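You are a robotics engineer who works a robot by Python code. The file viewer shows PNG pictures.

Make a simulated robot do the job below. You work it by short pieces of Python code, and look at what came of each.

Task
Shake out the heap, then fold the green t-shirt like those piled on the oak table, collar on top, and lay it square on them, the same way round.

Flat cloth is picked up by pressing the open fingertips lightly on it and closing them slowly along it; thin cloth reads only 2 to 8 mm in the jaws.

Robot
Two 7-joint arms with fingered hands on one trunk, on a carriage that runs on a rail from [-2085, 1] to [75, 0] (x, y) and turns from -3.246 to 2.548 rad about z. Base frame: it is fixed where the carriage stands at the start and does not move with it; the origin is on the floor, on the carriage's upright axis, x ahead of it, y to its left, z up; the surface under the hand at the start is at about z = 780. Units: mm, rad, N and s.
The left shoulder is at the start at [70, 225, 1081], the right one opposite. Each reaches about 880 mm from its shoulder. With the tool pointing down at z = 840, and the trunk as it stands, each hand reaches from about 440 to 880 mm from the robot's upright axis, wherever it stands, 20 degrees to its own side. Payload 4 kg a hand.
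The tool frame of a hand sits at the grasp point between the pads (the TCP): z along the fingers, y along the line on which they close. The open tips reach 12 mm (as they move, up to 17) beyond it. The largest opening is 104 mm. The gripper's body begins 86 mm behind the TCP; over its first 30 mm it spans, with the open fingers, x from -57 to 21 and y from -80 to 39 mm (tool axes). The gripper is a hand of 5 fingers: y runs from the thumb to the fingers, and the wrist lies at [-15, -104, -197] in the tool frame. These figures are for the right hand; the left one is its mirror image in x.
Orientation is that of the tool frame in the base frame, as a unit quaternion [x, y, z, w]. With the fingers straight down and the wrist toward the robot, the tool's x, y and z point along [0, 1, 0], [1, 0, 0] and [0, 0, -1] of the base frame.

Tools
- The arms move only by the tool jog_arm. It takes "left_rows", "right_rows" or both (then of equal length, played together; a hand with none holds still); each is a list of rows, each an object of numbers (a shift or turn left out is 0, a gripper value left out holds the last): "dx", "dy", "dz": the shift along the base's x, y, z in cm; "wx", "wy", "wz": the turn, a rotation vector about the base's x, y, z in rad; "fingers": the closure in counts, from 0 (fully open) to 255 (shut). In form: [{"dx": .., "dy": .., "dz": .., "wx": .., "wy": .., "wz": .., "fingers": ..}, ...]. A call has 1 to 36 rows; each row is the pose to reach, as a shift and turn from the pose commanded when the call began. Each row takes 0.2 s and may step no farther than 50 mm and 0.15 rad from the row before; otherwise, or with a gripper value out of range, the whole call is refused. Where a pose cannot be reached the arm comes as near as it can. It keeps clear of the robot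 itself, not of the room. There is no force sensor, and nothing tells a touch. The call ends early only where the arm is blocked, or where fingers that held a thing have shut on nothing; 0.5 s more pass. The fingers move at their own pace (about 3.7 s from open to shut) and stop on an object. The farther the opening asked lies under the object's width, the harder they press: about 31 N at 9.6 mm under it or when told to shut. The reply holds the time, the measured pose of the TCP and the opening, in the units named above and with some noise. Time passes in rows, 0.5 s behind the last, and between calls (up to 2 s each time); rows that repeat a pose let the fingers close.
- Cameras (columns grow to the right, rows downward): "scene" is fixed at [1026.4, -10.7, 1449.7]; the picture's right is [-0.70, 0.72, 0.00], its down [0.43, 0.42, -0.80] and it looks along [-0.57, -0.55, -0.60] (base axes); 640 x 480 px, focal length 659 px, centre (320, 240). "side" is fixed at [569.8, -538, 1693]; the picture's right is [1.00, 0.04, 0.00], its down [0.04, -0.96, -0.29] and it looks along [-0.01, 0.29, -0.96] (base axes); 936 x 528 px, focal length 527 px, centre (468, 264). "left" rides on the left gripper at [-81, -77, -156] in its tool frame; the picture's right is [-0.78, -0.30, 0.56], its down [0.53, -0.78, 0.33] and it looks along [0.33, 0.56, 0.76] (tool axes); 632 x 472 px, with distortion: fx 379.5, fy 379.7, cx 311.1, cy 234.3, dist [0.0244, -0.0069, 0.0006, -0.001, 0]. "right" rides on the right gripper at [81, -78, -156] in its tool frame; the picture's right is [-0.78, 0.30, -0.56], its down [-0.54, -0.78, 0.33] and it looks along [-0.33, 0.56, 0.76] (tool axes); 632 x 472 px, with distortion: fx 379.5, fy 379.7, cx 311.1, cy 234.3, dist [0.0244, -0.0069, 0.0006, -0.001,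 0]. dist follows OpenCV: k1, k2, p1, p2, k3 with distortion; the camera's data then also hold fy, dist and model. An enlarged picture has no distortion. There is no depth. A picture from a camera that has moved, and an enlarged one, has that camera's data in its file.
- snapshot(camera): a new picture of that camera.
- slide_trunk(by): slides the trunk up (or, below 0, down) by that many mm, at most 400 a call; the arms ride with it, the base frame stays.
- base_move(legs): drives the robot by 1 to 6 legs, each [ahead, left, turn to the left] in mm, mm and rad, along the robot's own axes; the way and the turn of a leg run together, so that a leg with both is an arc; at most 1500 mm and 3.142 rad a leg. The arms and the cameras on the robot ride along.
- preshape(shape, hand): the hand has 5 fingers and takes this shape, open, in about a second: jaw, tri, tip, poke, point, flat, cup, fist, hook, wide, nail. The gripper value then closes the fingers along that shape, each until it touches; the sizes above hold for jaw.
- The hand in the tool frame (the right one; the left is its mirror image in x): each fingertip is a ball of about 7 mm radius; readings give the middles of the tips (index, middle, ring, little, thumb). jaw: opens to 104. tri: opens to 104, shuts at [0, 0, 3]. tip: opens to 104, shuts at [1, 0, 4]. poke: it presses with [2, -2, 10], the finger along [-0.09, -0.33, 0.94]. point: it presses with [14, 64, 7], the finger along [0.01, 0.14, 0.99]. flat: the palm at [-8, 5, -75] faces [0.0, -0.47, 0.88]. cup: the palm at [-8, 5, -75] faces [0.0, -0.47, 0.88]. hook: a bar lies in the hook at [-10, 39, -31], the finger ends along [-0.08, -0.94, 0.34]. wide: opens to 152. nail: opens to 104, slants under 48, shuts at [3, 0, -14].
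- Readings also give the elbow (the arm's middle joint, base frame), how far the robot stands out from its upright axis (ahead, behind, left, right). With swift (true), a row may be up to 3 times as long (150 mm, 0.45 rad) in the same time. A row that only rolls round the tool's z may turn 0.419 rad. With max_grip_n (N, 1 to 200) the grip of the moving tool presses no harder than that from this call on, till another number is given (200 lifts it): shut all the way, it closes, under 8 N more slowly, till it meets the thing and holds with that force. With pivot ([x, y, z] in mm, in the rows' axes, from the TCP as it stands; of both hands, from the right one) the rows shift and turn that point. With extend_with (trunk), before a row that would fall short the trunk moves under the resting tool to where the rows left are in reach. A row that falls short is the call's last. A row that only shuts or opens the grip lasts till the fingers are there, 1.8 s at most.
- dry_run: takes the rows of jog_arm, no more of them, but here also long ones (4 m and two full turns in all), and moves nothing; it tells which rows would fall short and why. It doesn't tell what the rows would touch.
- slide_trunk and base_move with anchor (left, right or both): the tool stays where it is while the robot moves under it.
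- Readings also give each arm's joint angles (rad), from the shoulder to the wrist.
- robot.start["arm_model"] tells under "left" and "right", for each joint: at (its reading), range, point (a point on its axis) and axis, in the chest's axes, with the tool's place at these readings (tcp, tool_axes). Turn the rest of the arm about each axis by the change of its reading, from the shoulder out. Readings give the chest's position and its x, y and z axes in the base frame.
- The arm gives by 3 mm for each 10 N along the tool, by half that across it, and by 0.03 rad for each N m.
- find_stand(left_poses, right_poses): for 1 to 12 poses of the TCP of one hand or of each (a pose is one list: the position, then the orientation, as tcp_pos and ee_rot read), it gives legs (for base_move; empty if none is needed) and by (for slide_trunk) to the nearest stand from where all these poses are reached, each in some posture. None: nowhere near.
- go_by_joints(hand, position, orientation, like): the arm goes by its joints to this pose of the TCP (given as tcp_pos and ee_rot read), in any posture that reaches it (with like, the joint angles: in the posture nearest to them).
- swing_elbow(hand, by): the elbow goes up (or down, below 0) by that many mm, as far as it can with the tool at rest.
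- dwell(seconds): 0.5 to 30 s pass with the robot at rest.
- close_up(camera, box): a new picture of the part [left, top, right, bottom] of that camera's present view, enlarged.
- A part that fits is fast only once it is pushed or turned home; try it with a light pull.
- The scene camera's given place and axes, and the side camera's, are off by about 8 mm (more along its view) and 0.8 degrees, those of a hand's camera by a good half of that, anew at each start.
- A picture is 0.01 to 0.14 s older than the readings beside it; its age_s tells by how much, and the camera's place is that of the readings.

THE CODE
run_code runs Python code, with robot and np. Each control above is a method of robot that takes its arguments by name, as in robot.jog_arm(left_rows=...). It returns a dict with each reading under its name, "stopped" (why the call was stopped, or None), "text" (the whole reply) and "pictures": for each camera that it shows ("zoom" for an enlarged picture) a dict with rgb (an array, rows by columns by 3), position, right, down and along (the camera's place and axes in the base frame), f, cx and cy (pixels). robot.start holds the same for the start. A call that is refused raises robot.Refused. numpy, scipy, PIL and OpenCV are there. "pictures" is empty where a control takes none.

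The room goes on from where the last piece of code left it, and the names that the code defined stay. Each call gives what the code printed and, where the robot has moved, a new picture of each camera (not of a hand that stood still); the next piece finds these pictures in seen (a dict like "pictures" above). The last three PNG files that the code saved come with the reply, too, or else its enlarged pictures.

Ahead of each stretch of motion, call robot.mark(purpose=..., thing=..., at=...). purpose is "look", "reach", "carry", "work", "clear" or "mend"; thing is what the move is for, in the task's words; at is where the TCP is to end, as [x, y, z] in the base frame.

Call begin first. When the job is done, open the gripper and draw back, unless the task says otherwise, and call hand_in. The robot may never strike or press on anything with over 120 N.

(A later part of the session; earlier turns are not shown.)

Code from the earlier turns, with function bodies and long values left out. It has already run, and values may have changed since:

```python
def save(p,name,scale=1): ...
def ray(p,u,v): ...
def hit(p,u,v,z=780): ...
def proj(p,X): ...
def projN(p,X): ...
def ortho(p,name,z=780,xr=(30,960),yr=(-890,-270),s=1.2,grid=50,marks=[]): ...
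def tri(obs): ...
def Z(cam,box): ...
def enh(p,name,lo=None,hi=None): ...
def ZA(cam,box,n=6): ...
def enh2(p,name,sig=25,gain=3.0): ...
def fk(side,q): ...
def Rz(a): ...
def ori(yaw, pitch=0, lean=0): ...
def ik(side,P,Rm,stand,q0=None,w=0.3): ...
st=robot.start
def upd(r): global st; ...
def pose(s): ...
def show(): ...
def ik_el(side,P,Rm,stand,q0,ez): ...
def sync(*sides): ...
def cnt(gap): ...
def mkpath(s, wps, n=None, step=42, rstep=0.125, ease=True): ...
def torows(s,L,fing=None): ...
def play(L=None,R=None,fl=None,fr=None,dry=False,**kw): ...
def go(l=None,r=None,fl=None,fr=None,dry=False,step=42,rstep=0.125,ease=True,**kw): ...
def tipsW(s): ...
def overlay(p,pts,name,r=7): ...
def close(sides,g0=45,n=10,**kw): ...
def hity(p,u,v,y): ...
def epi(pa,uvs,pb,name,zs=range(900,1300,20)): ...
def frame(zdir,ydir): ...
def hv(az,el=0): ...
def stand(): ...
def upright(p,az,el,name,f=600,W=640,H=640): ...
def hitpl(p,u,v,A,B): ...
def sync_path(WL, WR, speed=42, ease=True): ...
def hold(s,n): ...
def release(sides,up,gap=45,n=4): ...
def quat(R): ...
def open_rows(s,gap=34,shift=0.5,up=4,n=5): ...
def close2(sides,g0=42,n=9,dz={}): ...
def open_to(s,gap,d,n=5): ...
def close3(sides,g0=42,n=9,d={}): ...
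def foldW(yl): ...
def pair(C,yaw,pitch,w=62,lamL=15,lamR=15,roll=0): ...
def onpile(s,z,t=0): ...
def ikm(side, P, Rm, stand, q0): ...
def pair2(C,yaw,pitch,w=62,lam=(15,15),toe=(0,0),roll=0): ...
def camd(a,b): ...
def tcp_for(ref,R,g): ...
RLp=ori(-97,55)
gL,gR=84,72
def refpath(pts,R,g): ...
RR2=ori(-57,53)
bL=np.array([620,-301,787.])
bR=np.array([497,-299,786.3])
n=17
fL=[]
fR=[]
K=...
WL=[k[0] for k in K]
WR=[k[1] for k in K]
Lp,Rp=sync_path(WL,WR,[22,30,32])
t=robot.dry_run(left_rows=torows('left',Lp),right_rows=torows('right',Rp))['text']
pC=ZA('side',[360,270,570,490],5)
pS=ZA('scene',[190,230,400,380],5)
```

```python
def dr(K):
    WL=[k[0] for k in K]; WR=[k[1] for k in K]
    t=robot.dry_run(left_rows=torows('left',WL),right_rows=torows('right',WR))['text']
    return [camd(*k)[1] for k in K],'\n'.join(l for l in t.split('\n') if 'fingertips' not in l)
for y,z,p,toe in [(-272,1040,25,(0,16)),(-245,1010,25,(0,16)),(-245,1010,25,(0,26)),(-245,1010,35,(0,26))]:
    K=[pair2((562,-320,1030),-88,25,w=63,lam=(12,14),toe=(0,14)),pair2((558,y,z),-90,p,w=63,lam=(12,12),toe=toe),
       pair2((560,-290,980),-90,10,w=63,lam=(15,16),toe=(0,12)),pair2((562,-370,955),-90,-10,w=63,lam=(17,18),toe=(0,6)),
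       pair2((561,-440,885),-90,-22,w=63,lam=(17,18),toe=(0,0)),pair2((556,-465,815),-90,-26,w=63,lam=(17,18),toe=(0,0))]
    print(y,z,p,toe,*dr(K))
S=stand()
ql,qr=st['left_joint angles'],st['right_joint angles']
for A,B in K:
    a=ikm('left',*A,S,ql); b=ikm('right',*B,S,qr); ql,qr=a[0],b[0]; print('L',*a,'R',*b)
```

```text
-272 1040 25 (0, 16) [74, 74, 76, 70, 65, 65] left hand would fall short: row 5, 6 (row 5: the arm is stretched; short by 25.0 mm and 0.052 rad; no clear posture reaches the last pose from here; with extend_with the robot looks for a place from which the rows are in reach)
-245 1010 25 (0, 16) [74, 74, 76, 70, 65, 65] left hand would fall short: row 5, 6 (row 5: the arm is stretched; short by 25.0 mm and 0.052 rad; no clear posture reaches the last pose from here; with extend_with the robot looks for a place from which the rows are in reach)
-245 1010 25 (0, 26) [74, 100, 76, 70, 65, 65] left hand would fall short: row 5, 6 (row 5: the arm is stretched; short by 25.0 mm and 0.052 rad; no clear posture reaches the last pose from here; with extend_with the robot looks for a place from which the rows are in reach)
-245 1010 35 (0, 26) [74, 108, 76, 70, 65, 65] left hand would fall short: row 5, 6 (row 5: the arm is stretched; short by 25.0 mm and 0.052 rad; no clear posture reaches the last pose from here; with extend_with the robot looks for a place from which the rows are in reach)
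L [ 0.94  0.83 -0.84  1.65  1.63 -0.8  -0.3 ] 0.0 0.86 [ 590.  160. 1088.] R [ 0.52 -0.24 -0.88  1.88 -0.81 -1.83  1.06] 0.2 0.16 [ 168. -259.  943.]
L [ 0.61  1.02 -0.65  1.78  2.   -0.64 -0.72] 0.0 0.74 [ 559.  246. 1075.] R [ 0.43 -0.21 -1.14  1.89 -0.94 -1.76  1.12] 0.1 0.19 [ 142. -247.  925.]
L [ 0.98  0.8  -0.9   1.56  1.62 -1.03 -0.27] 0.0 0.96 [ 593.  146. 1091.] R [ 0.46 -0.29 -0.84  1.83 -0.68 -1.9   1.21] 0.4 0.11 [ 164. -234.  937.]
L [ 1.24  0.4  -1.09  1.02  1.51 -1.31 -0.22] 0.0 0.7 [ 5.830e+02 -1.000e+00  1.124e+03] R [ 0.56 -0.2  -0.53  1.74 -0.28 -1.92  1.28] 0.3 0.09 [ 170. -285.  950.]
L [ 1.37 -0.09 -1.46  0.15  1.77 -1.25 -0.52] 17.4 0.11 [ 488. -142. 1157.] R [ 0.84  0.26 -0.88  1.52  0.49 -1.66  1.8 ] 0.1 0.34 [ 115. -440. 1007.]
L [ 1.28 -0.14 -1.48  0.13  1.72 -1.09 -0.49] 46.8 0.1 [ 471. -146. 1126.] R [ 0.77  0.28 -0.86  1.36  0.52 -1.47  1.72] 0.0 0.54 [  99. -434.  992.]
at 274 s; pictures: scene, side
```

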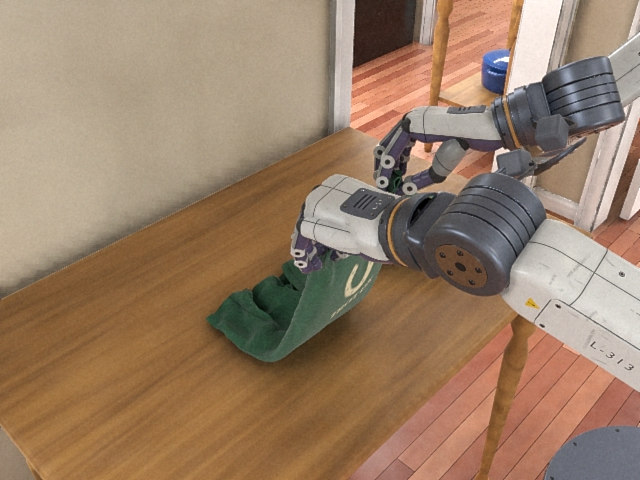

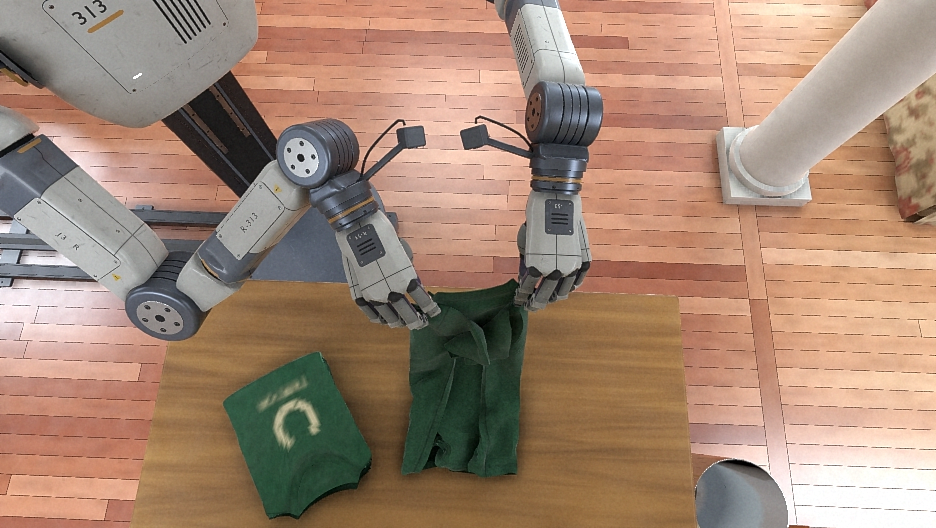

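```python
def scan(side,P,R,S,q0,zs):
    out=[];q=q0
    for ez in zs:
        a=ik_el(side,P,R,S,q,ez); q=a[0]; out.append((int(a[2][2]),a[1],q[1],q[3],q[5]))
    return out
for nm,k in [('vert',pair2((560,-310,985),-90,10,w=63,lam=(10,22),toe=(0,10))),('vert2',pair2((560,-335,975),-90,5,w=63,lam=(10,22),toe=(0,10))),('over',pair2((562,-380,950),-90,-5,w=63,lam=(10,24),toe=(0,6))),('late',pair2((561,-440,885),-90,-15,w=63,lam=(10,25),toe=(0,0))),('end',pair2((556,-465,815),-90,-16,w=63,lam=(10,25),toe=(0,0))),('rel',pair2((556,-490,815),-90,-16,w=63,lam=(10,25),toe=(0,0)))]:
    print(nm,camd(*k))
    for H in (-42,-50,-57):
        S=(75,H,1220)
        print('  ',H,'R',scan('right',*k[1],S,st['right_joint angles'],[950,1000,1050,1100,1150]),'L',ik('left',*k[0],S,st['left_joint angles'])[:2])
```

```text
vert (76, 76)
   -42 R [(950, 0.0, np.float64(-0.1), np.float64(1.89), np.float64(-1.95)), (995, 3.8, np.float64(0.04), np.float64(1.9), np.float64(-2.01)), (1054, 3.2, np.float64(0.12), np.float64(1.9), np.float64(-2.01)), (1100, 0.0, np.float64(0.14), np.float64(1.89), np.float64(-1.99)), (1150, 0.0, np.float64(0.14), np.float64(1.89), np.float64(-1.91))] L (array([ 1.05,  0.76, -0.98,  1.57,  1.52, -0.99, -0.21]), 0.0)
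   -50 R [(950, 0.0, np.float64(-0.26), np.float64(1.78), np.float64(-1.84)), (1000, 0.0, np.float64(-0.1), np.float64(1.78), np.float64(-1.95)), (1050, 0.0, np.float64(-0.04), np.float64(1.78), np.float64(-1.95)), (1100, 0.0, np.float64(-0.01), np.float64(1.78), np.float64(-1.91)), (1150, 0.0, np.float64(-0.01), np.float64(1.78), np.float64(-1.84))] L (array([ 0.96,  0.99, -0.93,  1.69,  1.56, -0.92, -0.16]), 0.0)
   -57 R [(952, 0.2, np.float64(-0.4), np.float64(1.68), np.float64(-1.72)), (1000, 0.0, np.float64(-0.23), np.float64(1.68), np.float64(-1.87)), (1050, 0.0, np.float64(-0.16), np.float64(1.68), np.float64(-1.88)), (1100, 0.0, np.float64(-0.14), np.float64(1.68), np.float64(-1.84)), (1150, 0.0, np.float64(-0.14), np.float64(1.68), np.float64(-1.77))] L (array([ 0.87,  1.22, -0.91,  1.79,  1.63, -0.82, -0.15]), 0.0)
vert2 (73, 73)
   -42 R [(950, 0.0, np.float64(-0.05), np.float64(1.88), np.float64(-1.92)), (1000, 0.0, np.float64(0.1), np.float64(1.88), np.float64(-1.96)), (1050, 0.0, np.float64(0.18), np.float64(1.88), np.float64(-1.94)), (1100, 0.0, np.float64(0.22), np.float64(1.88), np.float64(-1.88)), (1150, 0.0, np.float64(0.23), np.float64(1.88), np.float64(-1.8))] L (array([ 1.12,  0.66, -1.04,  1.45,  1.48, -1.06, -0.18]), 0.0)
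   -50 R [(950, 0.0, np.float64(-0.23), np.float64(1.77), np.float64(-1.81)), (1000, 0.0, np.float64(-0.05), np.float64(1.77), np.float64(-1.89)), (1050, 0.0, np.float64(0.03), np.float64(1.77), np.float64(-1.87)), (1100, 0.0, np.float64(0.06), np.float64(1.77), np.float64(-1.81)), (1150, 0.0, np.float64(0.07), np.float64(1.77), np.float64(-1.73))] L (array([ 1.04,  0.88, -0.98,  1.59,  1.5 , -1.02, -0.12]), 0.0)
   -57 R [(953, 0.3, np.float64(-0.4), np.float64(1.66), np.float64(-1.69)), (1000, 0.0, np.float64(-0.18), np.float64(1.66), np.float64(-1.81)), (1050, 0.0, np.float64(-0.11), np.float64(1.66), np.float64(-1.8)), (1100, 0.0, np.float64(-0.07), np.float64(1.66), np.float64(-1.75)), (1150, 0.0, np.float64(-0.07), np.float64(1.66), np.float64(-1.67))] L (array([ 0.95,  1.09, -0.94,  1.69,  1.55, -0.95, -0.09]), 0.0)
over (69, 70)
   -42 R [(950, 0.0, np.float64(0.01), np.float64(1.82), np.float64(-1.84)), (1000, 0.0, np.float64(0.2), np.float64(1.82), np.float64(-1.83)), (1050, 0.0, np.float64(0.3), np.float64(1.82), np.float64(-1.77)), (1100, 0.0, np.float64(0.34), np.float64(1.82), np.float64(-1.69)), (1150, 0.0, np.float64(0.36), np.float64(1.82), np.float64(-1.59))] L (array([ 1.22,  0.43, -1.12,  1.14,  1.43, -1.18, -0.2 ]), 0.0)
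   -50 R [(950, 0.0, np.float64(-0.2), np.float64(1.69), np.float64(-1.75)), (1000, 0.0, np.float64(0.03), np.float64(1.69), np.float64(-1.77)), (1050, 0.0, np.float64(0.12), np.float64(1.69), np.float64(-1.72)), (1100, 0.0, np.float64(0.17), np.float64(1.69), np.float64(-1.63)), (1150, 0.0, np.float64(0.18), np.float64(1.69), np.float64(-1.54))] L (array([ 1.15,  0.67, -1.08,  1.32,  1.44, -1.17, -0.12]), 0.0)
   -57 R [(958, 0.7, np.float64(-0.4), np.float64(1.58), np.float64(-1.64)), (1000, 0.0, np.float64(-0.12), np.float64(1.57), np.float64(-1.71)), (1050, 0.0, np.float64(-0.02), np.float64(1.57), np.float64(-1.66)), (1100, 0.0, np.float64(0.02), np.float64(1.57), np.float64(-1.58)), (1150, 0.0, np.float64(0.03), np.float64(1.57), np.float64(-1.48))] L (array([ 1.08,  0.87, -1.03,  1.45,  1.45, -1.14, -0.06]), 0.0)
late (66, 66)
   -42 R [(950, 0.0, np.float64(0.13), np.float64(1.65), np.float64(-1.66)), (1000, 0.0, np.float64(0.32), np.float64(1.65), np.float64(-1.59)), (1050, 0.0, np.float64(0.41), np.float64(1.65), np.float64(-1.5)), (1100, 0.0, np.float64(0.45), np.float64(1.65), np.float64(-1.4)), (1150, 0.0, np.float64(0.45), np.float64(1.65), np.float64(-1.28))] L (array([ 1.3 , -0.02, -1.1 ,  0.36,  1.37, -1.21, -0.49]), 0.0)
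   -50 R [(950, 0.0, np.float64(-0.11), np.float64(1.5), np.float64(-1.6)), (1000, 0.0, np.float64(0.13), np.float64(1.5), np.float64(-1.55)), (1050, 0.0, np.float64(0.22), np.float64(1.5), np.float64(-1.46)), (1100, 0.0, np.float64(0.26), np.float64(1.5), np.float64(-1.36)), (1150, 0.0, np.float64(0.25), np.float64(1.5), np.float64(-1.24))] L (array([ 1.22,  0.32, -1.14,  0.79,  1.38, -1.22, -0.27]), 0.0)
   -57 R [(959, 0.8, np.float64(-0.34), np.float64(1.37), np.float64(-1.51)), (964, 3.2, np.float64(-0.4), np.float64(1.35), np.float64(-1.51)), (968, 7.5, np.float64(-0.4), np.float64(1.32), np.float64(-1.52)), (973, 12.2, np.float64(-0.4), np.float64(1.29), np.float64(-1.53)), (979, 17.4, np.float64(-0.4), np.float64(1.26), np.float64(-1.55))] L (array([ 1.16,  0.55, -1.12,  1.  ,  1.39, -1.21, -0.17]), 0.0)
end (66, 66)
   -42 R [(950, 0.0, np.float64(0.22), np.float64(1.5), np.float64(-1.44)), (1000, 0.0, np.float64(0.38), np.float64(1.5), np.float64(-1.37)), (1050, 0.0, np.float64(0.45), np.float64(1.5), np.float64(-1.27)), (1100, 0.0, np.float64(0.46), np.float64(1.5), np.float64(-1.16)), (1150, 0.0, np.float64(0.42), np.float64(1.5), np.float64(-1.04))] L (array([ 1.24, -0.16, -0.89,  0.12,  1.16, -1.03, -0.63]), 21.2)
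   -50 R [(950, 0.0, np.float64(0.02), np.float64(1.35), np.float64(-1.39)), (1000, 0.0, np.float64(0.19), np.float64(1.35), np.float64(-1.33)), (1050, 0.0, np.float64(0.25), np.float64(1.35), np.float64(-1.23)), (1100, 0.0, np.float64(0.26), np.float64(1.36), np.float64(-1.12)), (1150, 0.0, np.float64(0.22), np.float64(1.36), np.float64(-0.99))] L (array([ 1.23,  0.02, -1.05,  0.19,  1.36, -1.1 , -0.59]), 0.0)
   -57 R [(951, 0.1, np.float64(-0.3), np.float64(1.21), np.float64(-1.32)), (958, 3.5, np.float64(-0.4), np.float64(1.19), np.float64(-1.3)), (962, 7.8, np.float64(-0.4), np.float64(1.16), np.float64(-1.31)), (967, 12.6, np.float64(-0.4), np.float64(1.13), np.float64(-1.32)), (973, 18.0, np.float64(-0.4), np.float64(1.08), np.float64(-1.33))] L (array([ 1.12,  0.38, -1.12,  0.69,  1.37, -1.12, -0.32]), 0.0)
rel (66, 66)
   -42 R [(950, 0.0, np.float64(0.21), np.float64(1.46), np.float64(-1.41)), (1000, 0.0, np.float64(0.38), np.float64(1.46), np.float64(-1.33)), (1050, 0.0, np.float64(0.46), np.float64(1.46), np.float64(-1.24)), (1100, 0.0, np.float64(0.48), np.float64(1.46), np.float64(-1.13)), (1150, 0.0, np.float64(0.44), np.float64(1.46), np.float64(-1.0))] L (array([ 1.24, -0.18, -0.9 ,  0.12,  1.16, -0.98, -0.6 ]), 34.9)
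   -50 R [(950, 0.0, np.float64(-0.02), np.float64(1.3), np.float64(-1.36)), (1000, 0.0, np.float64(0.19), np.float64(1.3), np.float64(-1.3)), (1050, 0.0, np.float64(0.26), np.float64(1.3), np.float64(-1.2)), (1100, 0.0, np.float64(0.27), np.float64(1.3), np.float64(-1.08)), (1150, 0.0, np.float64(0.23), np.float64(1.3), np.float64(-0.95))] L (array([ 1.25, -0.03, -1.04,  0.12,  1.35, -1.04, -0.61]), 13.1)
   -57 R [(959, 0.9, np.float64(-0.29), np.float64(1.15), np.float64(-1.29)), (1000, 0.0, np.float64(0.0), np.float64(1.15), np.float64(-1.26)), (1050, 0.0, np.float64(0.08), np.float64(1.15), np.float64(-1.16)), (1100, 0.0, np.float64(0.09), np.float64(1.15), np.float64(-1.04)), (1150, 0.0, np.float64(0.04), np.float64(1.15), np.float64(-0.89))] L (array([ 1.18,  0.23, -1.08,  0.42,  1.37, -1.11, -0.45]), 0.0)
at 274 s; pictures: none, as the robot has not moved
```

```python
K=[pair2((563,-325,1030),-88,25,w=63,lam=(11,15),toe=(0,15)),pair2((557,-262,1015),-90,24,w=63,lam=(10,16),toe=(0,18))]
Lp,Rp=sync_path([k[0] for k in K],[k[1] for k in K],24)
t=robot.dry_run(left_rows=torows('left',Lp),right_rows=torows('right',Rp))['text']; print(t.split('\n')[0])
if t.startswith('every row'):
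    robot.mark(purpose='work',thing='green t-shirt (draw toward the edge for the cross fold)',at=[557,-262,1015])
    r=play(Lp,Rp,255,255); show()
    pC=ZA('side',[360,200,570,440],5); enh(pC,'b1.png')
    pS=ZA('scene',[220,240,460,420],5); enh(pS,'b2.png')
    ortho(pC,'b3.png',z=785,xr=(430,700),yr=(-560,-280),s=3,grid=20)
```

```text
every row is in reach
left at [ 620.8 -261.7 1014.7] err [ 0.8  0.3 -0.3] rot err 0.004 gap 0.0
right at [ 494.7 -261.4 1015. ] err [0.7 0.6 0. ] rot err 0.005 gap 3.3
t 275.6
left_tcp_pos [620.8, -261.7, 1014.7]
left_ee_rot [0.974, -0.017, -0.087, 0.207]
left_finger_gap 0.0
left_joint angles [0.834, 0.988, -0.81, 1.775, 1.712, -0.766, -0.374]
left_elbow [581.0, 216.0, 1097.0]
right_tcp_pos [494.7, -261.4, 1015.0]
right_ee_rot [0.952, 0.181, 0.167, 0.18]
right_finger_gap 3.3
right_joint angles [0.646, -0.175, -1.134, 1.89, -0.627, -2.009, 1.318]
right_elbow [179.0, -296.0, 960.0]
robot x, y, heading [74.9, -3.1, -0.74]
chest position [75.4, -0.4, 1220.5]
at 276 s; pictures: scene, right, left, side, b1.png, b2.png, b3.png
```

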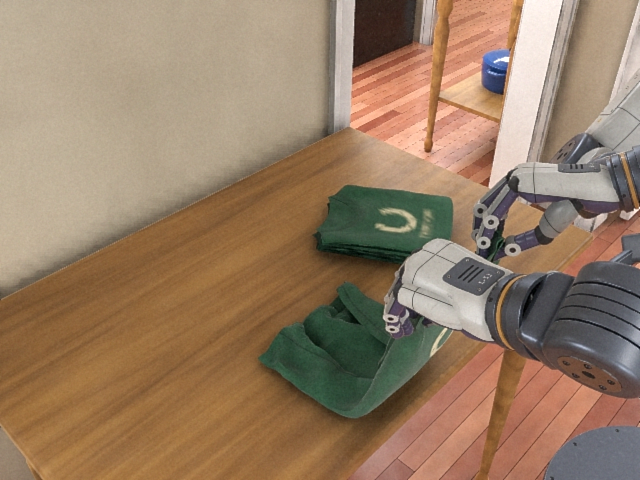

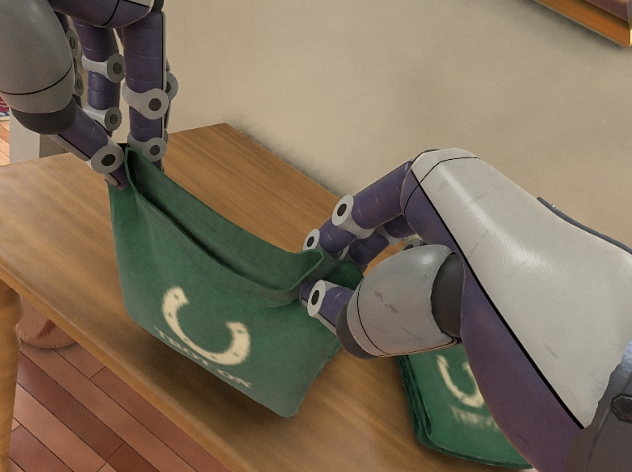

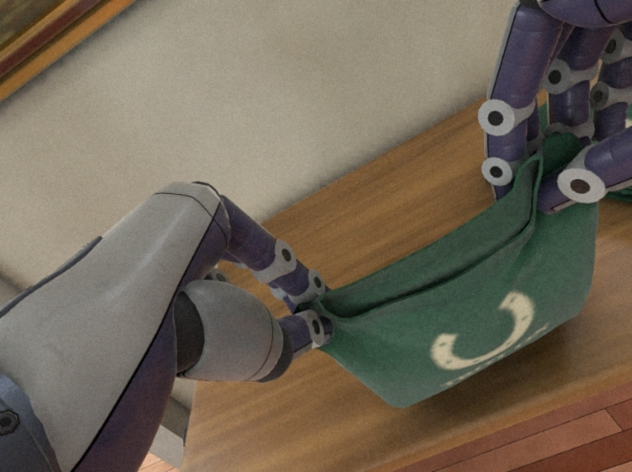

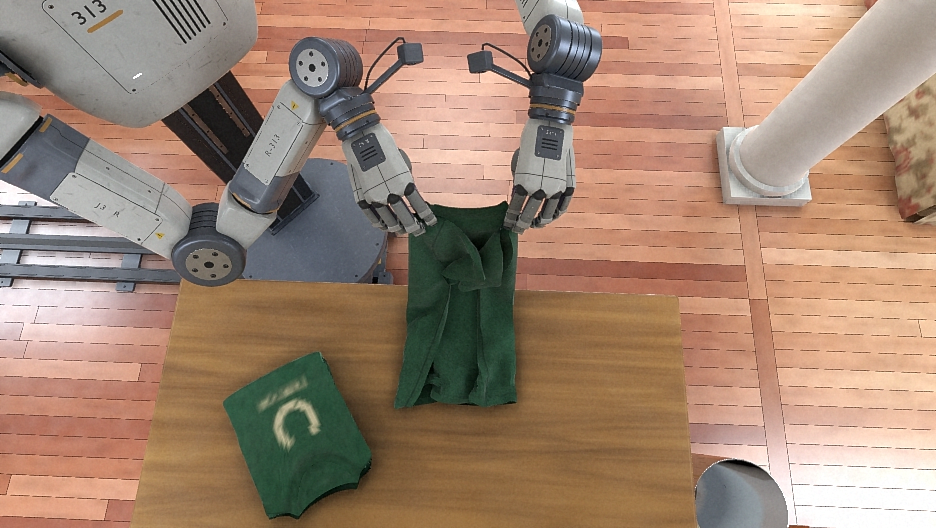

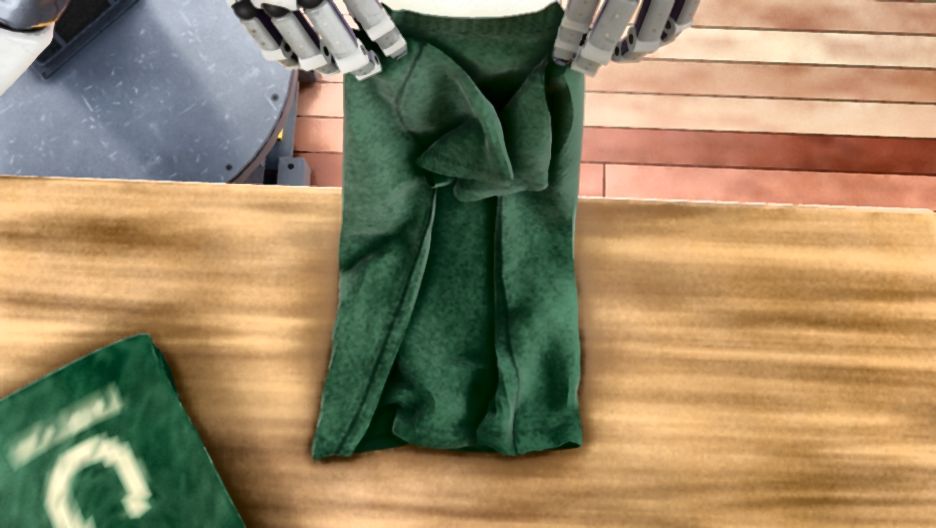

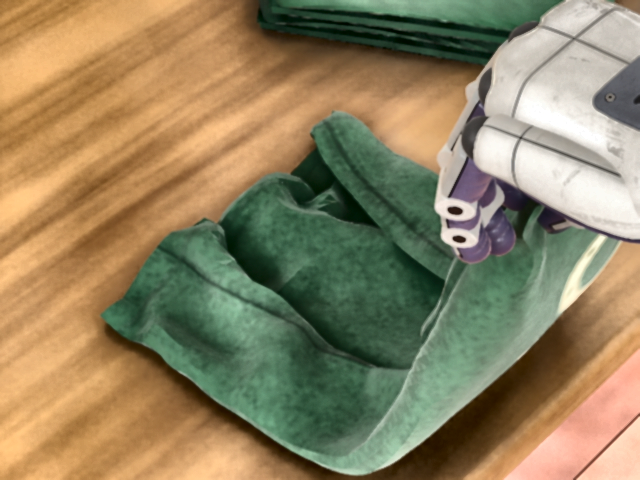

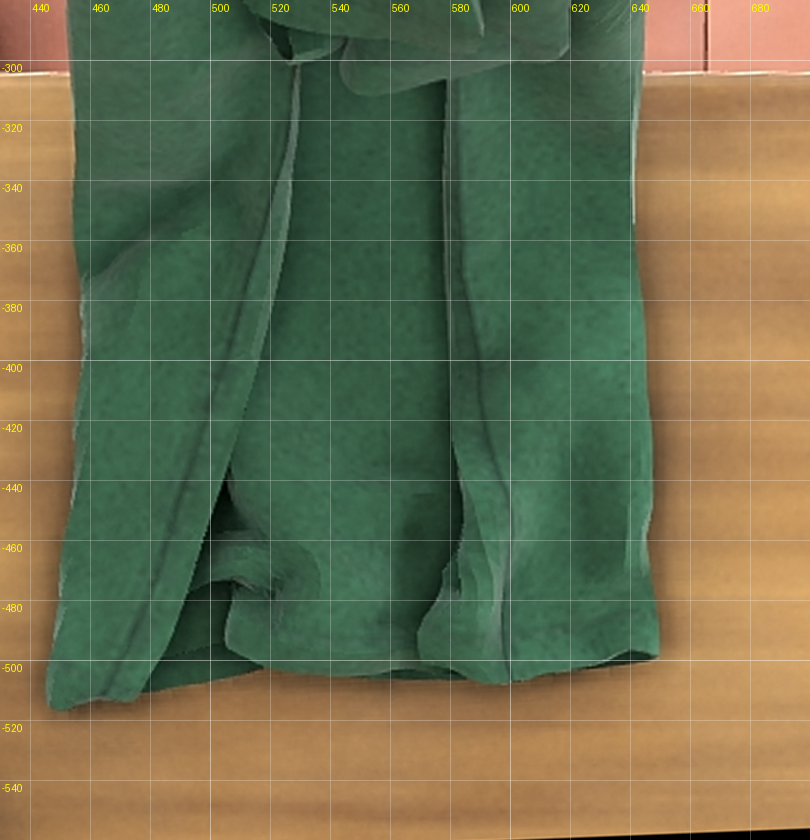

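```python
K=[pair2((555,-272,992),-90,20,w=63,lam=(10,18),toe=(0,17)),pair2((551,-335,972),-90,5,w=63,lam=(10,22),toe=(0,10))]
Lp,Rp=sync_path([k[0] for k in K],[k[1] for k in K],24)
t=robot.dry_run(left_rows=torows('left',Lp),right_rows=torows('right',Rp))['text']; print(t.split('\n')[0])
if t.startswith('every row'):
    robot.mark(purpose='work',thing='green t-shirt (fold the collar half over the hem half)',at=[544,-472,818])
    r=play(Lp,Rp,255,255); show()
    pC=ZA('side',[360,220,570,440],5); enh(pC,'b1.png')
```

```text
every row is in reach
left at [ 614.6 -334.5  972. ] err [0.6 0.5 0. ] rot err 0.004 gap 0.0
right at [ 488.7 -334.7  971.7] err [ 0.7  0.3 -0.3] rot err 0.004 gap 3.3
t 277.9
left_tcp_pos [614.6, -334.5, 972.0]
left_ee_rot [0.995, -0.004, -0.085, 0.043]
left_finger_gap 0.0
left_joint angles [1.093, 0.674, -1.028, 1.492, 1.45, -1.054, -0.147]
left_elbow [598.0, 96.0, 1102.0]
right_tcp_pos [488.7, -334.7, 971.7]
right_ee_rot [0.976, 0.095, 0.192, 0.026]
right_finger_gap 3.3
right_joint angles [0.654, 0.005, -0.922, 1.908, -0.23, -1.941, 1.548]
right_elbow [144.0, -349.0, 958.0]
robot x, y, heading [74.9, -3.1, -0.74]
chest position [75.5, -0.1, 1220.3]
at 281 s; pictures: scene, right, left, side, b1.png
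```

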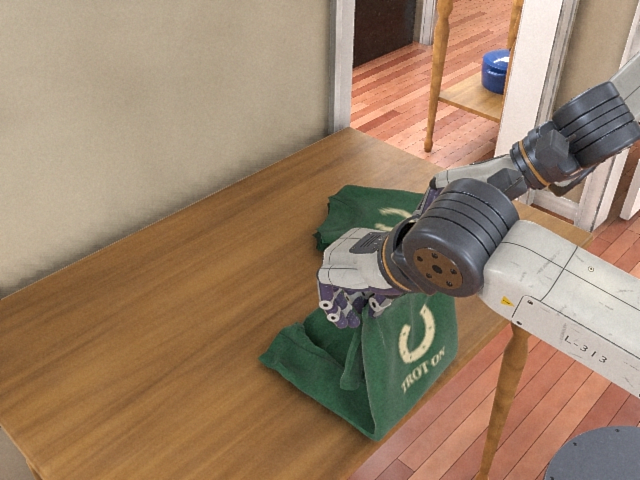

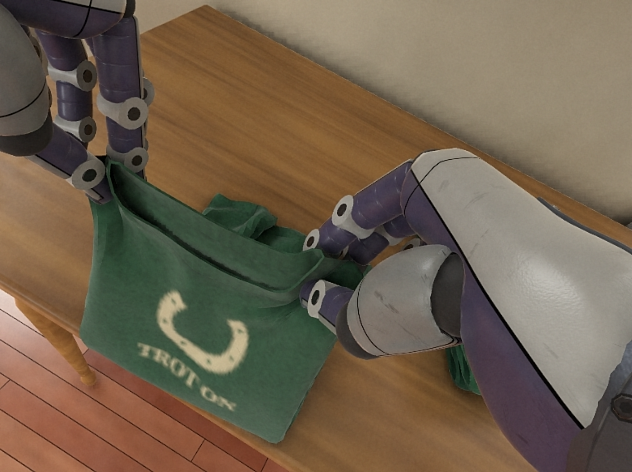

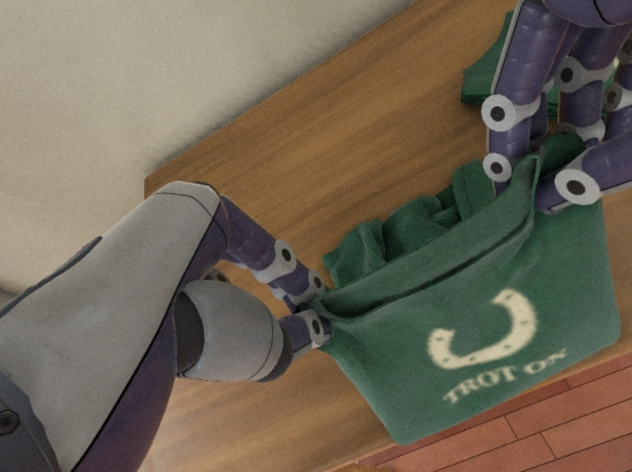

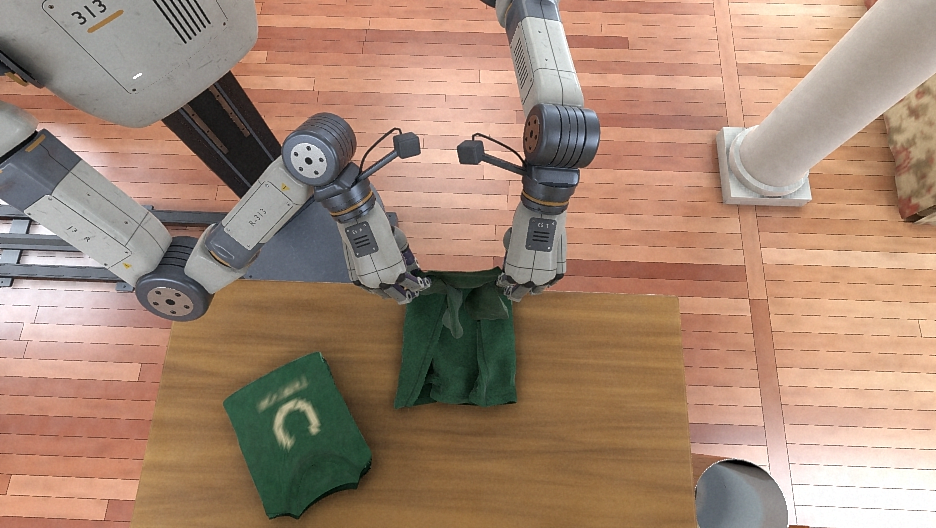

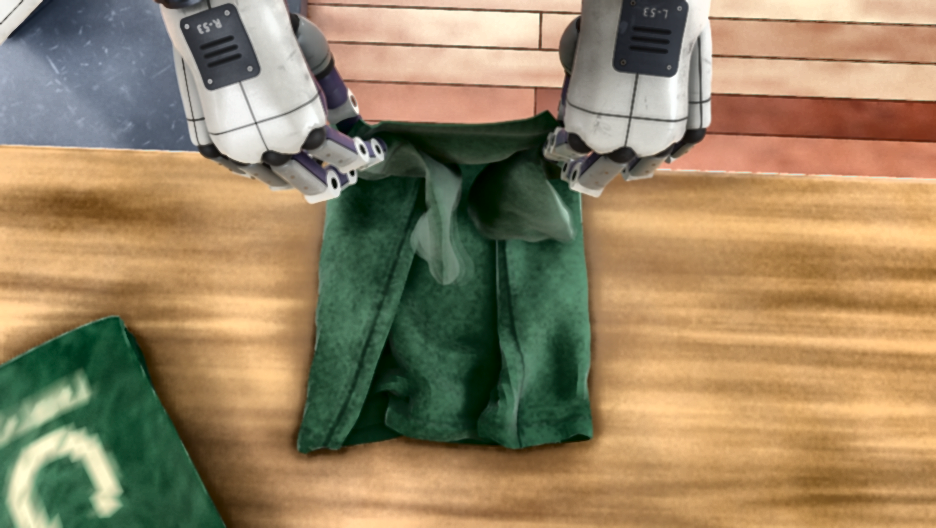

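```python
upd(robot.swing_elbow(hand='right',by=80))
r=robot.base_move(legs=[[0,0,np.radians(-57)-st['robot x, y, heading'][2]]],anchor='both'); upd(r); print(r['stopped']); show()
print(robot.dry_run(left_rows=[{'dx':0}],right_rows=[{'dx':0}])['text'])
print(tipsW('left').round(1)); print(tipsW('right').round(1))
```

```text
None
t 286.1
left_tcp_pos [613.2, -336.2, 971.8]
left_ee_rot [0.995, -0.007, -0.088, 0.042]
left_finger_gap 0.0
left_joint angles [0.929, 1.094, -0.925, 1.721, 1.527, -0.948, -0.068]
left_elbow [628.0, 102.0, 1128.0]
right_tcp_pos [487.6, -335.6, 972.4]
right_ee_rot [0.976, 0.092, 0.194, 0.026]
right_finger_gap 3.3
right_joint angles [0.997, -0.094, -1.3, 1.696, 0.159, -1.815, 1.862]
right_elbow [121.0, -393.0, 1042.0]
robot x, y, heading [74.5, -1.8, -0.997]
chest position [75.4, -0.1, 1219.9]
every row is in reach
left fingertips at the last pose, as now bent (base frame): [[605.0, -341.0, 969.0], [618.0, -344.0, 965.0], [641.0, -337.0, 966.0], [658.0, -338.0, 976.0], [614.0, -330.0, 968.0]]
right fingertips at the last pose, as now bent (base frame): [[499.0, -345.0, 972.0], [482.0, -348.0, 966.0], [464.0, -345.0, 962.0], [445.0, -350.0, 968.0], [488.0, -335.0, 973.0]]
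[[ 605.3 -342.   968.3]
 [ 618.  -343.7  964.9]
 [ 640.3 -336.1  966.5]
 [ 657.3 -338.4  976.2]
 [ 613.2 -330.2  968.1]]
[[ 499.4 -344.9  970.7]
 [ 481.7 -348.1  966.5]
 [ 463.3 -344.9  962. ]
 [ 445.  -351.   968.2]
 [ 487.5 -336.2  971.8]]
at 287 s; pictures: scene, side
```

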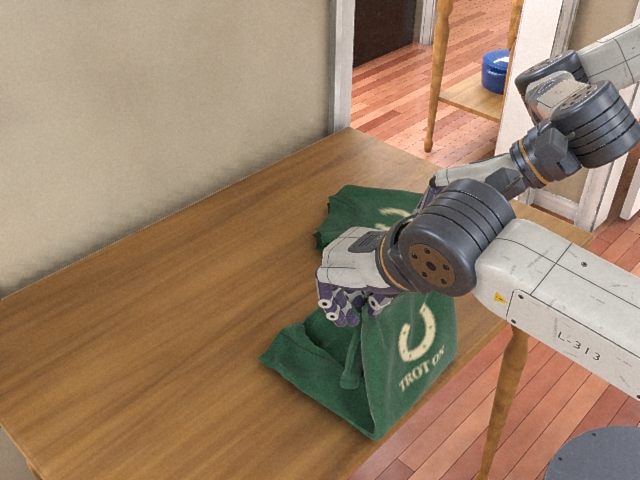

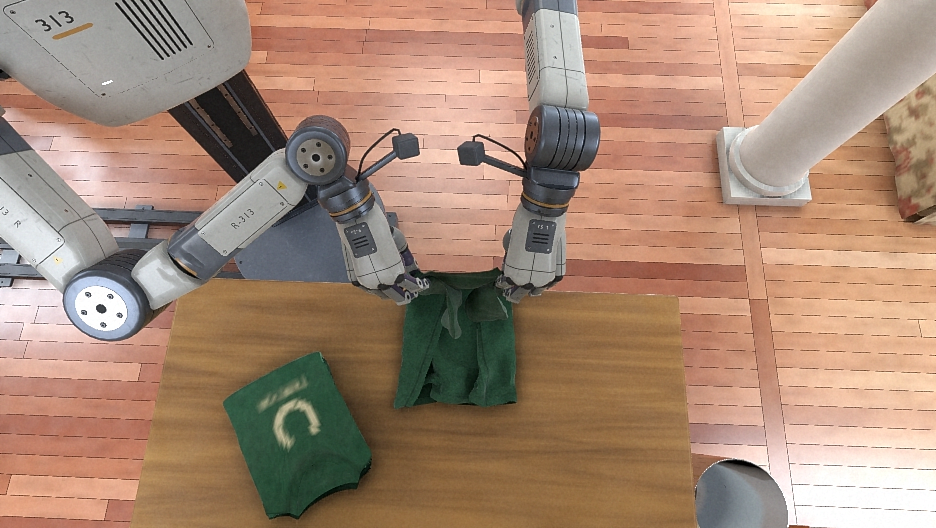

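```python
sync()
K=[pair2((558,-388,945),-90,-5,w=63,lam=(10,24),toe=(0,6)),pair2((549,-440,890),-90,-14,w=63,lam=(10,25),toe=(0,0)),pair2((537,-464,842),-90,-16,w=63,lam=(10,25),toe=(0,0))]
Lp,Rp=sync_path([k[0] for k in K],[k[1] for k in K],26)
t=robot.dry_run(left_rows=torows('left',Lp),right_rows=torows('right',Rp))['text']; print(t.split('\n')[0])
if t.startswith('every row'):
    r=play(Lp,Rp,255,255); show()
    pC=ZA('side',[360,260,570,440],5); enh(pC,'b1.png')
    pS=ZA('scene',[230,270,460,450],5); enh(pS,'b2.png')
    ortho(pC,'b3.png',z=790,xr=(410,700),yr=(-560,-270),s=3,grid=20)
```

```text
every row is in reach
left at [ 600.1 -464.2  841.8] err [ 0.1 -0.2 -0.2] rot err 0.004 gap 0.0
right at [ 474.6 -463.9  841.6] err [ 0.6  0.1 -0.4] rot err 0.003 gap 3.3
t 289.0
left_tcp_pos [600.1, -464.2, 841.8]
left_ee_rot [0.986, 0.011, -0.086, -0.14]
left_finger_gap 0.0
left_joint angles [1.117, 0.44, -1.121, 0.876, 1.337, -1.161, -0.187]
left_elbow [566.0, -110.0, 1090.0]
right_tcp_pos [474.6, -463.9, 841.6]
right_ee_rot [0.967, -0.029, 0.215, -0.137]
right_finger_gap 3.3
right_joint angles [0.92, 0.108, -1.197, 1.346, 0.449, -1.337, 1.88]
right_elbow [57.0, -422.0, 1020.0]
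robot x, y, heading [74.5, -1.8, -0.997]
chest position [75.4, -0.1, 1220.8]
at 289 s; pictures: scene, right, left, side, b1.png, b2.png, b3.png
```

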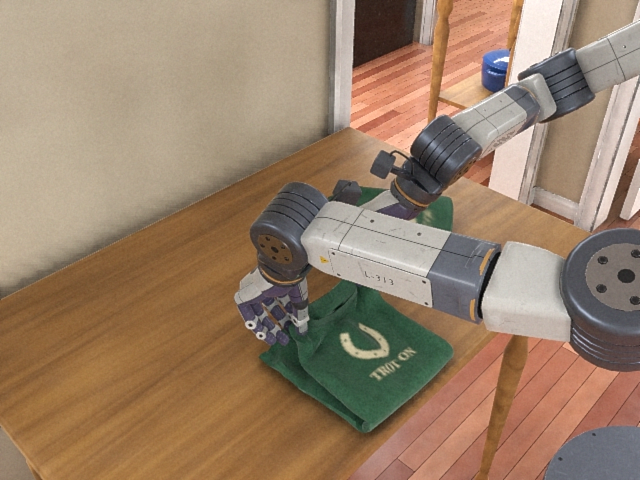

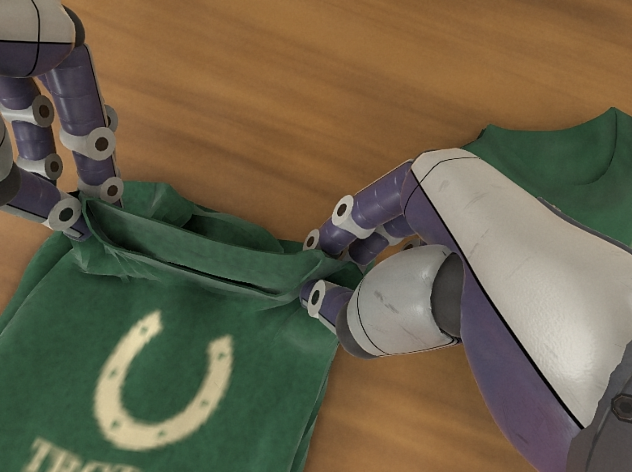

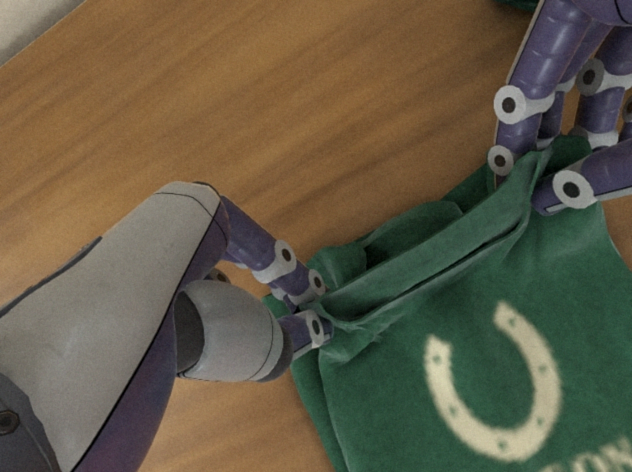

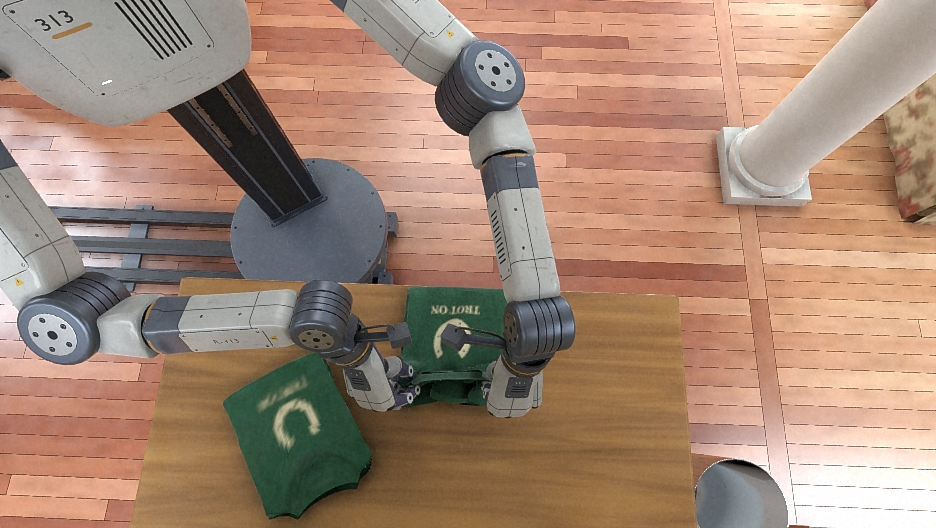

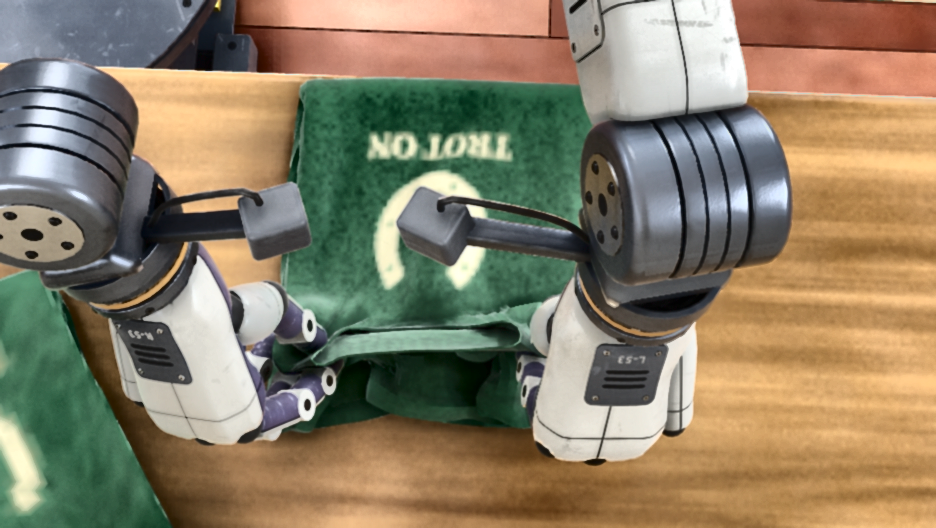

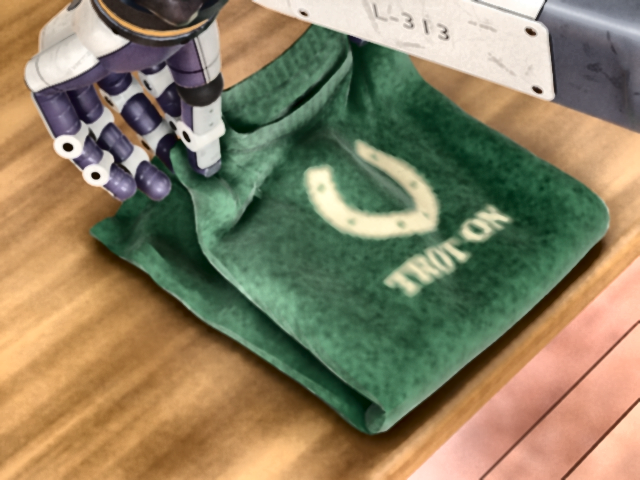

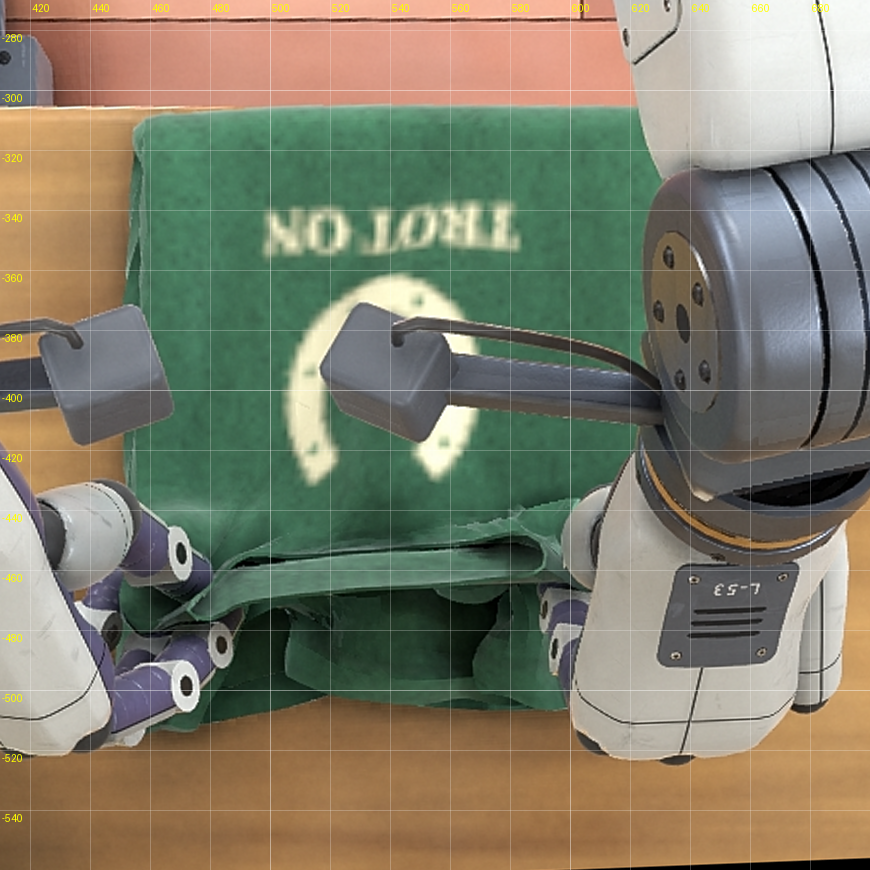

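```python
K=[pair2((543,-471,820),-90,-16,w=63,lam=(10,25))]
Lp,Rp=sync_path([k[0] for k in K],[k[1] for k in K],10); f=[255]*len(Lp)
n=9
for i in range(1,n+1):
    t=i/n; A,B=pair2((543,-471-52*t**1.15,820+1*t),-90,-16+13*t,w=63,lam=(10,25))
    Lp.append(A);Rp.append(B);f.append(cnt(46*t))
for z,y in [(832,-524),(858,-518),(880,-508)]:
    A,B=pair2((543,y,z),-90,0,w=63,lam=(10,25)); Lp.append(A);Rp.append(B);f.append(cnt(46))
t=robot.dry_run(left_rows=torows('left',Lp),right_rows=torows('right',Rp))['text']; print(t.split('\n')[0])
if t.startswith('every row'):
    robot.mark(purpose='work',thing='green t-shirt (set the collar half down and smooth it)',at=[543,-508,880])
    r=play(Lp,Rp,f,f); show()
    pC=ZA('side',[360,260,570,440],5); enh(pC,'b1.png')
    pS=ZA('scene',[230,270,460,450],5); enh(pS,'b2.png')
```

```text
every row is in reach
left at [ 605.6 -507.8  879.6] err [-0.4  0.2 -0.4] rot err 0.007 gap 45.6
right at [ 479.6 -507.4  880. ] err [-0.4  0.6  0. ] rot err 0.003 gap 43.8
t 292.4
left_tcp_pos [605.6, -507.8, 879.6]
left_ee_rot [0.996, -0.002, -0.085, 0.002]
left_finger_gap 45.6
left_joint angles [1.093, 0.49, -1.051, 0.97, 1.389, -0.951, -0.248]
left_elbow [575.0, -93.0, 1087.0]
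right_tcp_pos [479.6, -507.4, 880.0]
right_ee_rot [0.976, 0.001, 0.216, -0.001]
right_finger_gap 43.8
right_joint angles [0.991, 0.112, -1.267, 1.368, 0.25, -1.377, 1.902]
right_elbow [64.0, -433.0, 1039.0]
robot x, y, heading [74.5, -1.8, -0.997]
chest position [75.4, 0.1, 1220.1]
at 292 s; pictures: scene, right, left, side, b1.png, b2.png
```

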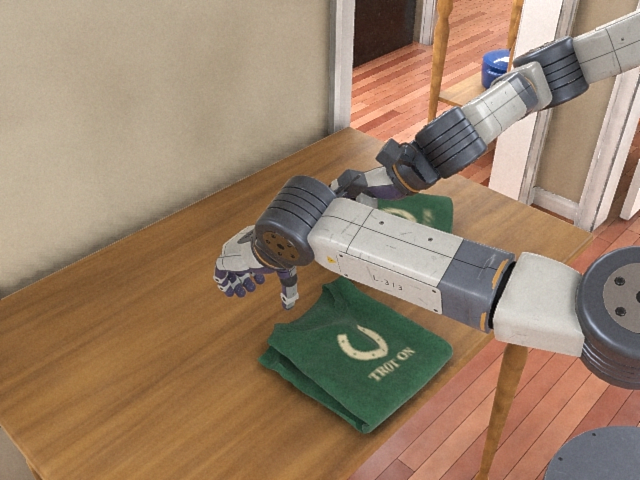

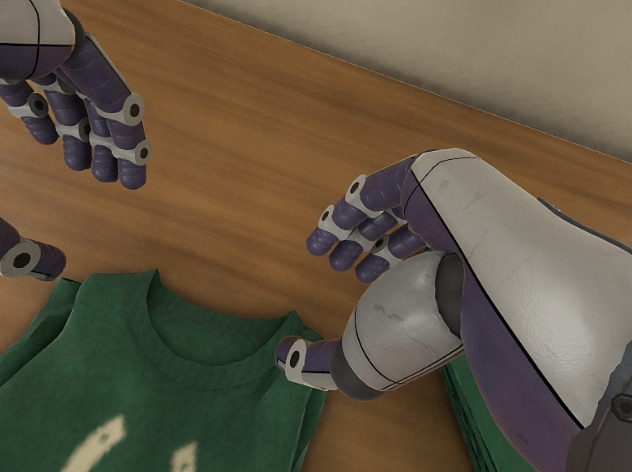

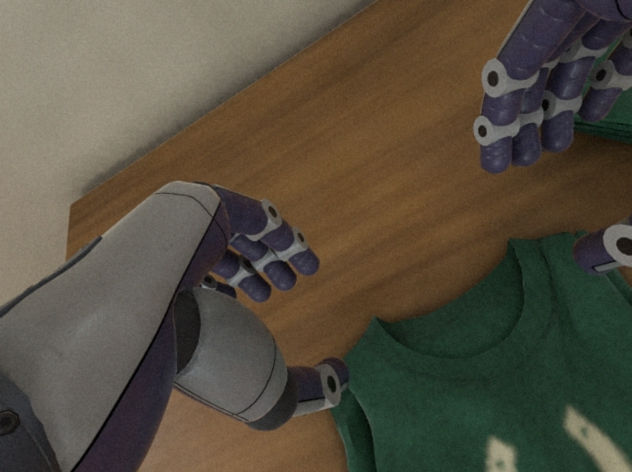

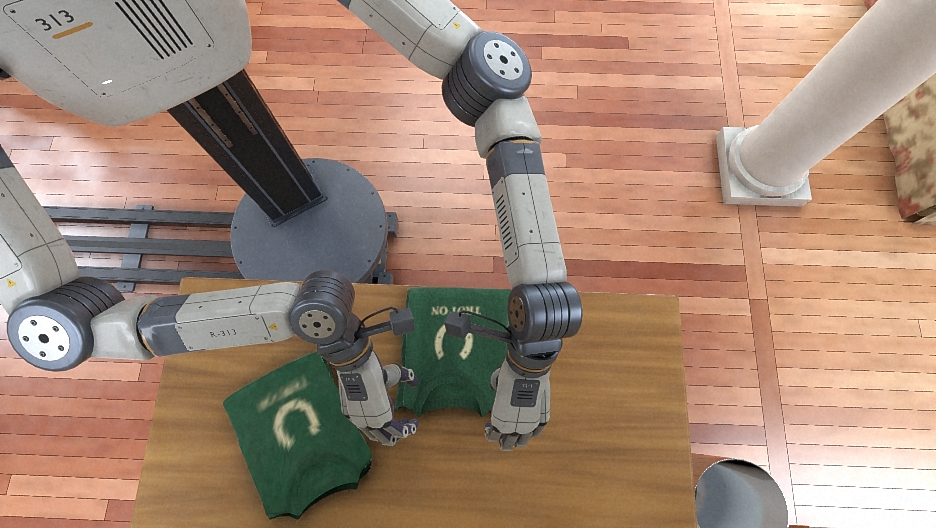

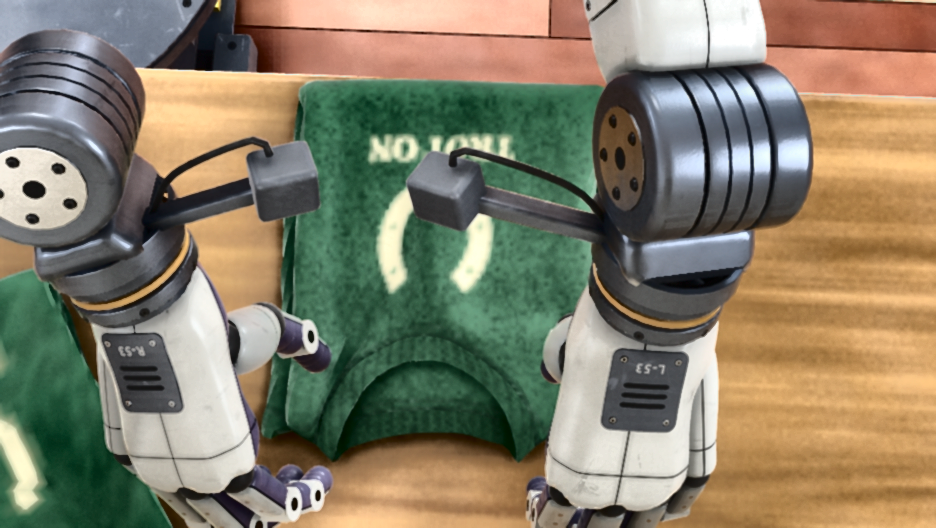

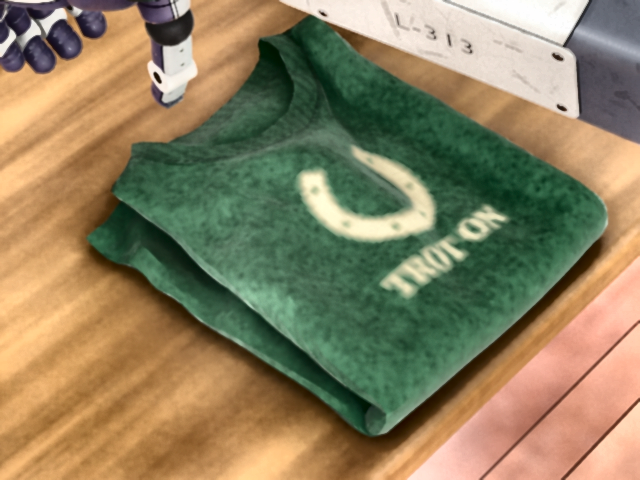

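```python
for n,a,b in [('neck R',(335,461),(260,40)),('neck L',(520,461),(133,144)),('shoe R end',(394,293),(355,148)),('shoe L end',(463,290),(308,170)),('text R',(372,150),(500,213)),('text L',(512,150),(392,285)),('fold R corner',(300,88),(605,225))]:
    print(n,tri([(pC,*a),(pS,*b)]))
pl=ZA('left',[280,180,632,472],4); pr=ZA('right',[0,220,360,472],4)
enh(pl,'b1.png'); enh(pr,'b2.png')
print('hem L',hit(pS,88,238,781),'fold L',hit(pS,372,435,781))
ortho(pC,'b3.png',z=805,xr=(410,700),yr=(-560,-270),s=3,grid=20)
```

```text
neck R (array([ 489.3, -527.5,  800. ]), [1.7, 1.7])
neck L (array([ 591.6, -523. ,  794.1]), [2.3, 2.3])
shoe R end (array([ 516.5, -433.4,  799.2]), [2.4, 2.4])
shoe L end (array([ 555.8, -431.5,  812.9]), [2.8, 2.8])
text R (array([ 499.3, -350.7,  798.2]), [1.8, 1.8])
text L (array([ 582.2, -351. ,  812.4]), [1.0, 1.0])
fold R corner (array([ 454.2, -313.1,  783.3]), [0.9, 0.9])
hem L [ 643.16618607 -498.39574732  781.        ] fold L [ 633.18318033 -316.14417259  781.        ]
at 292 s; pictures: b1.png, b2.png, b3.png
```

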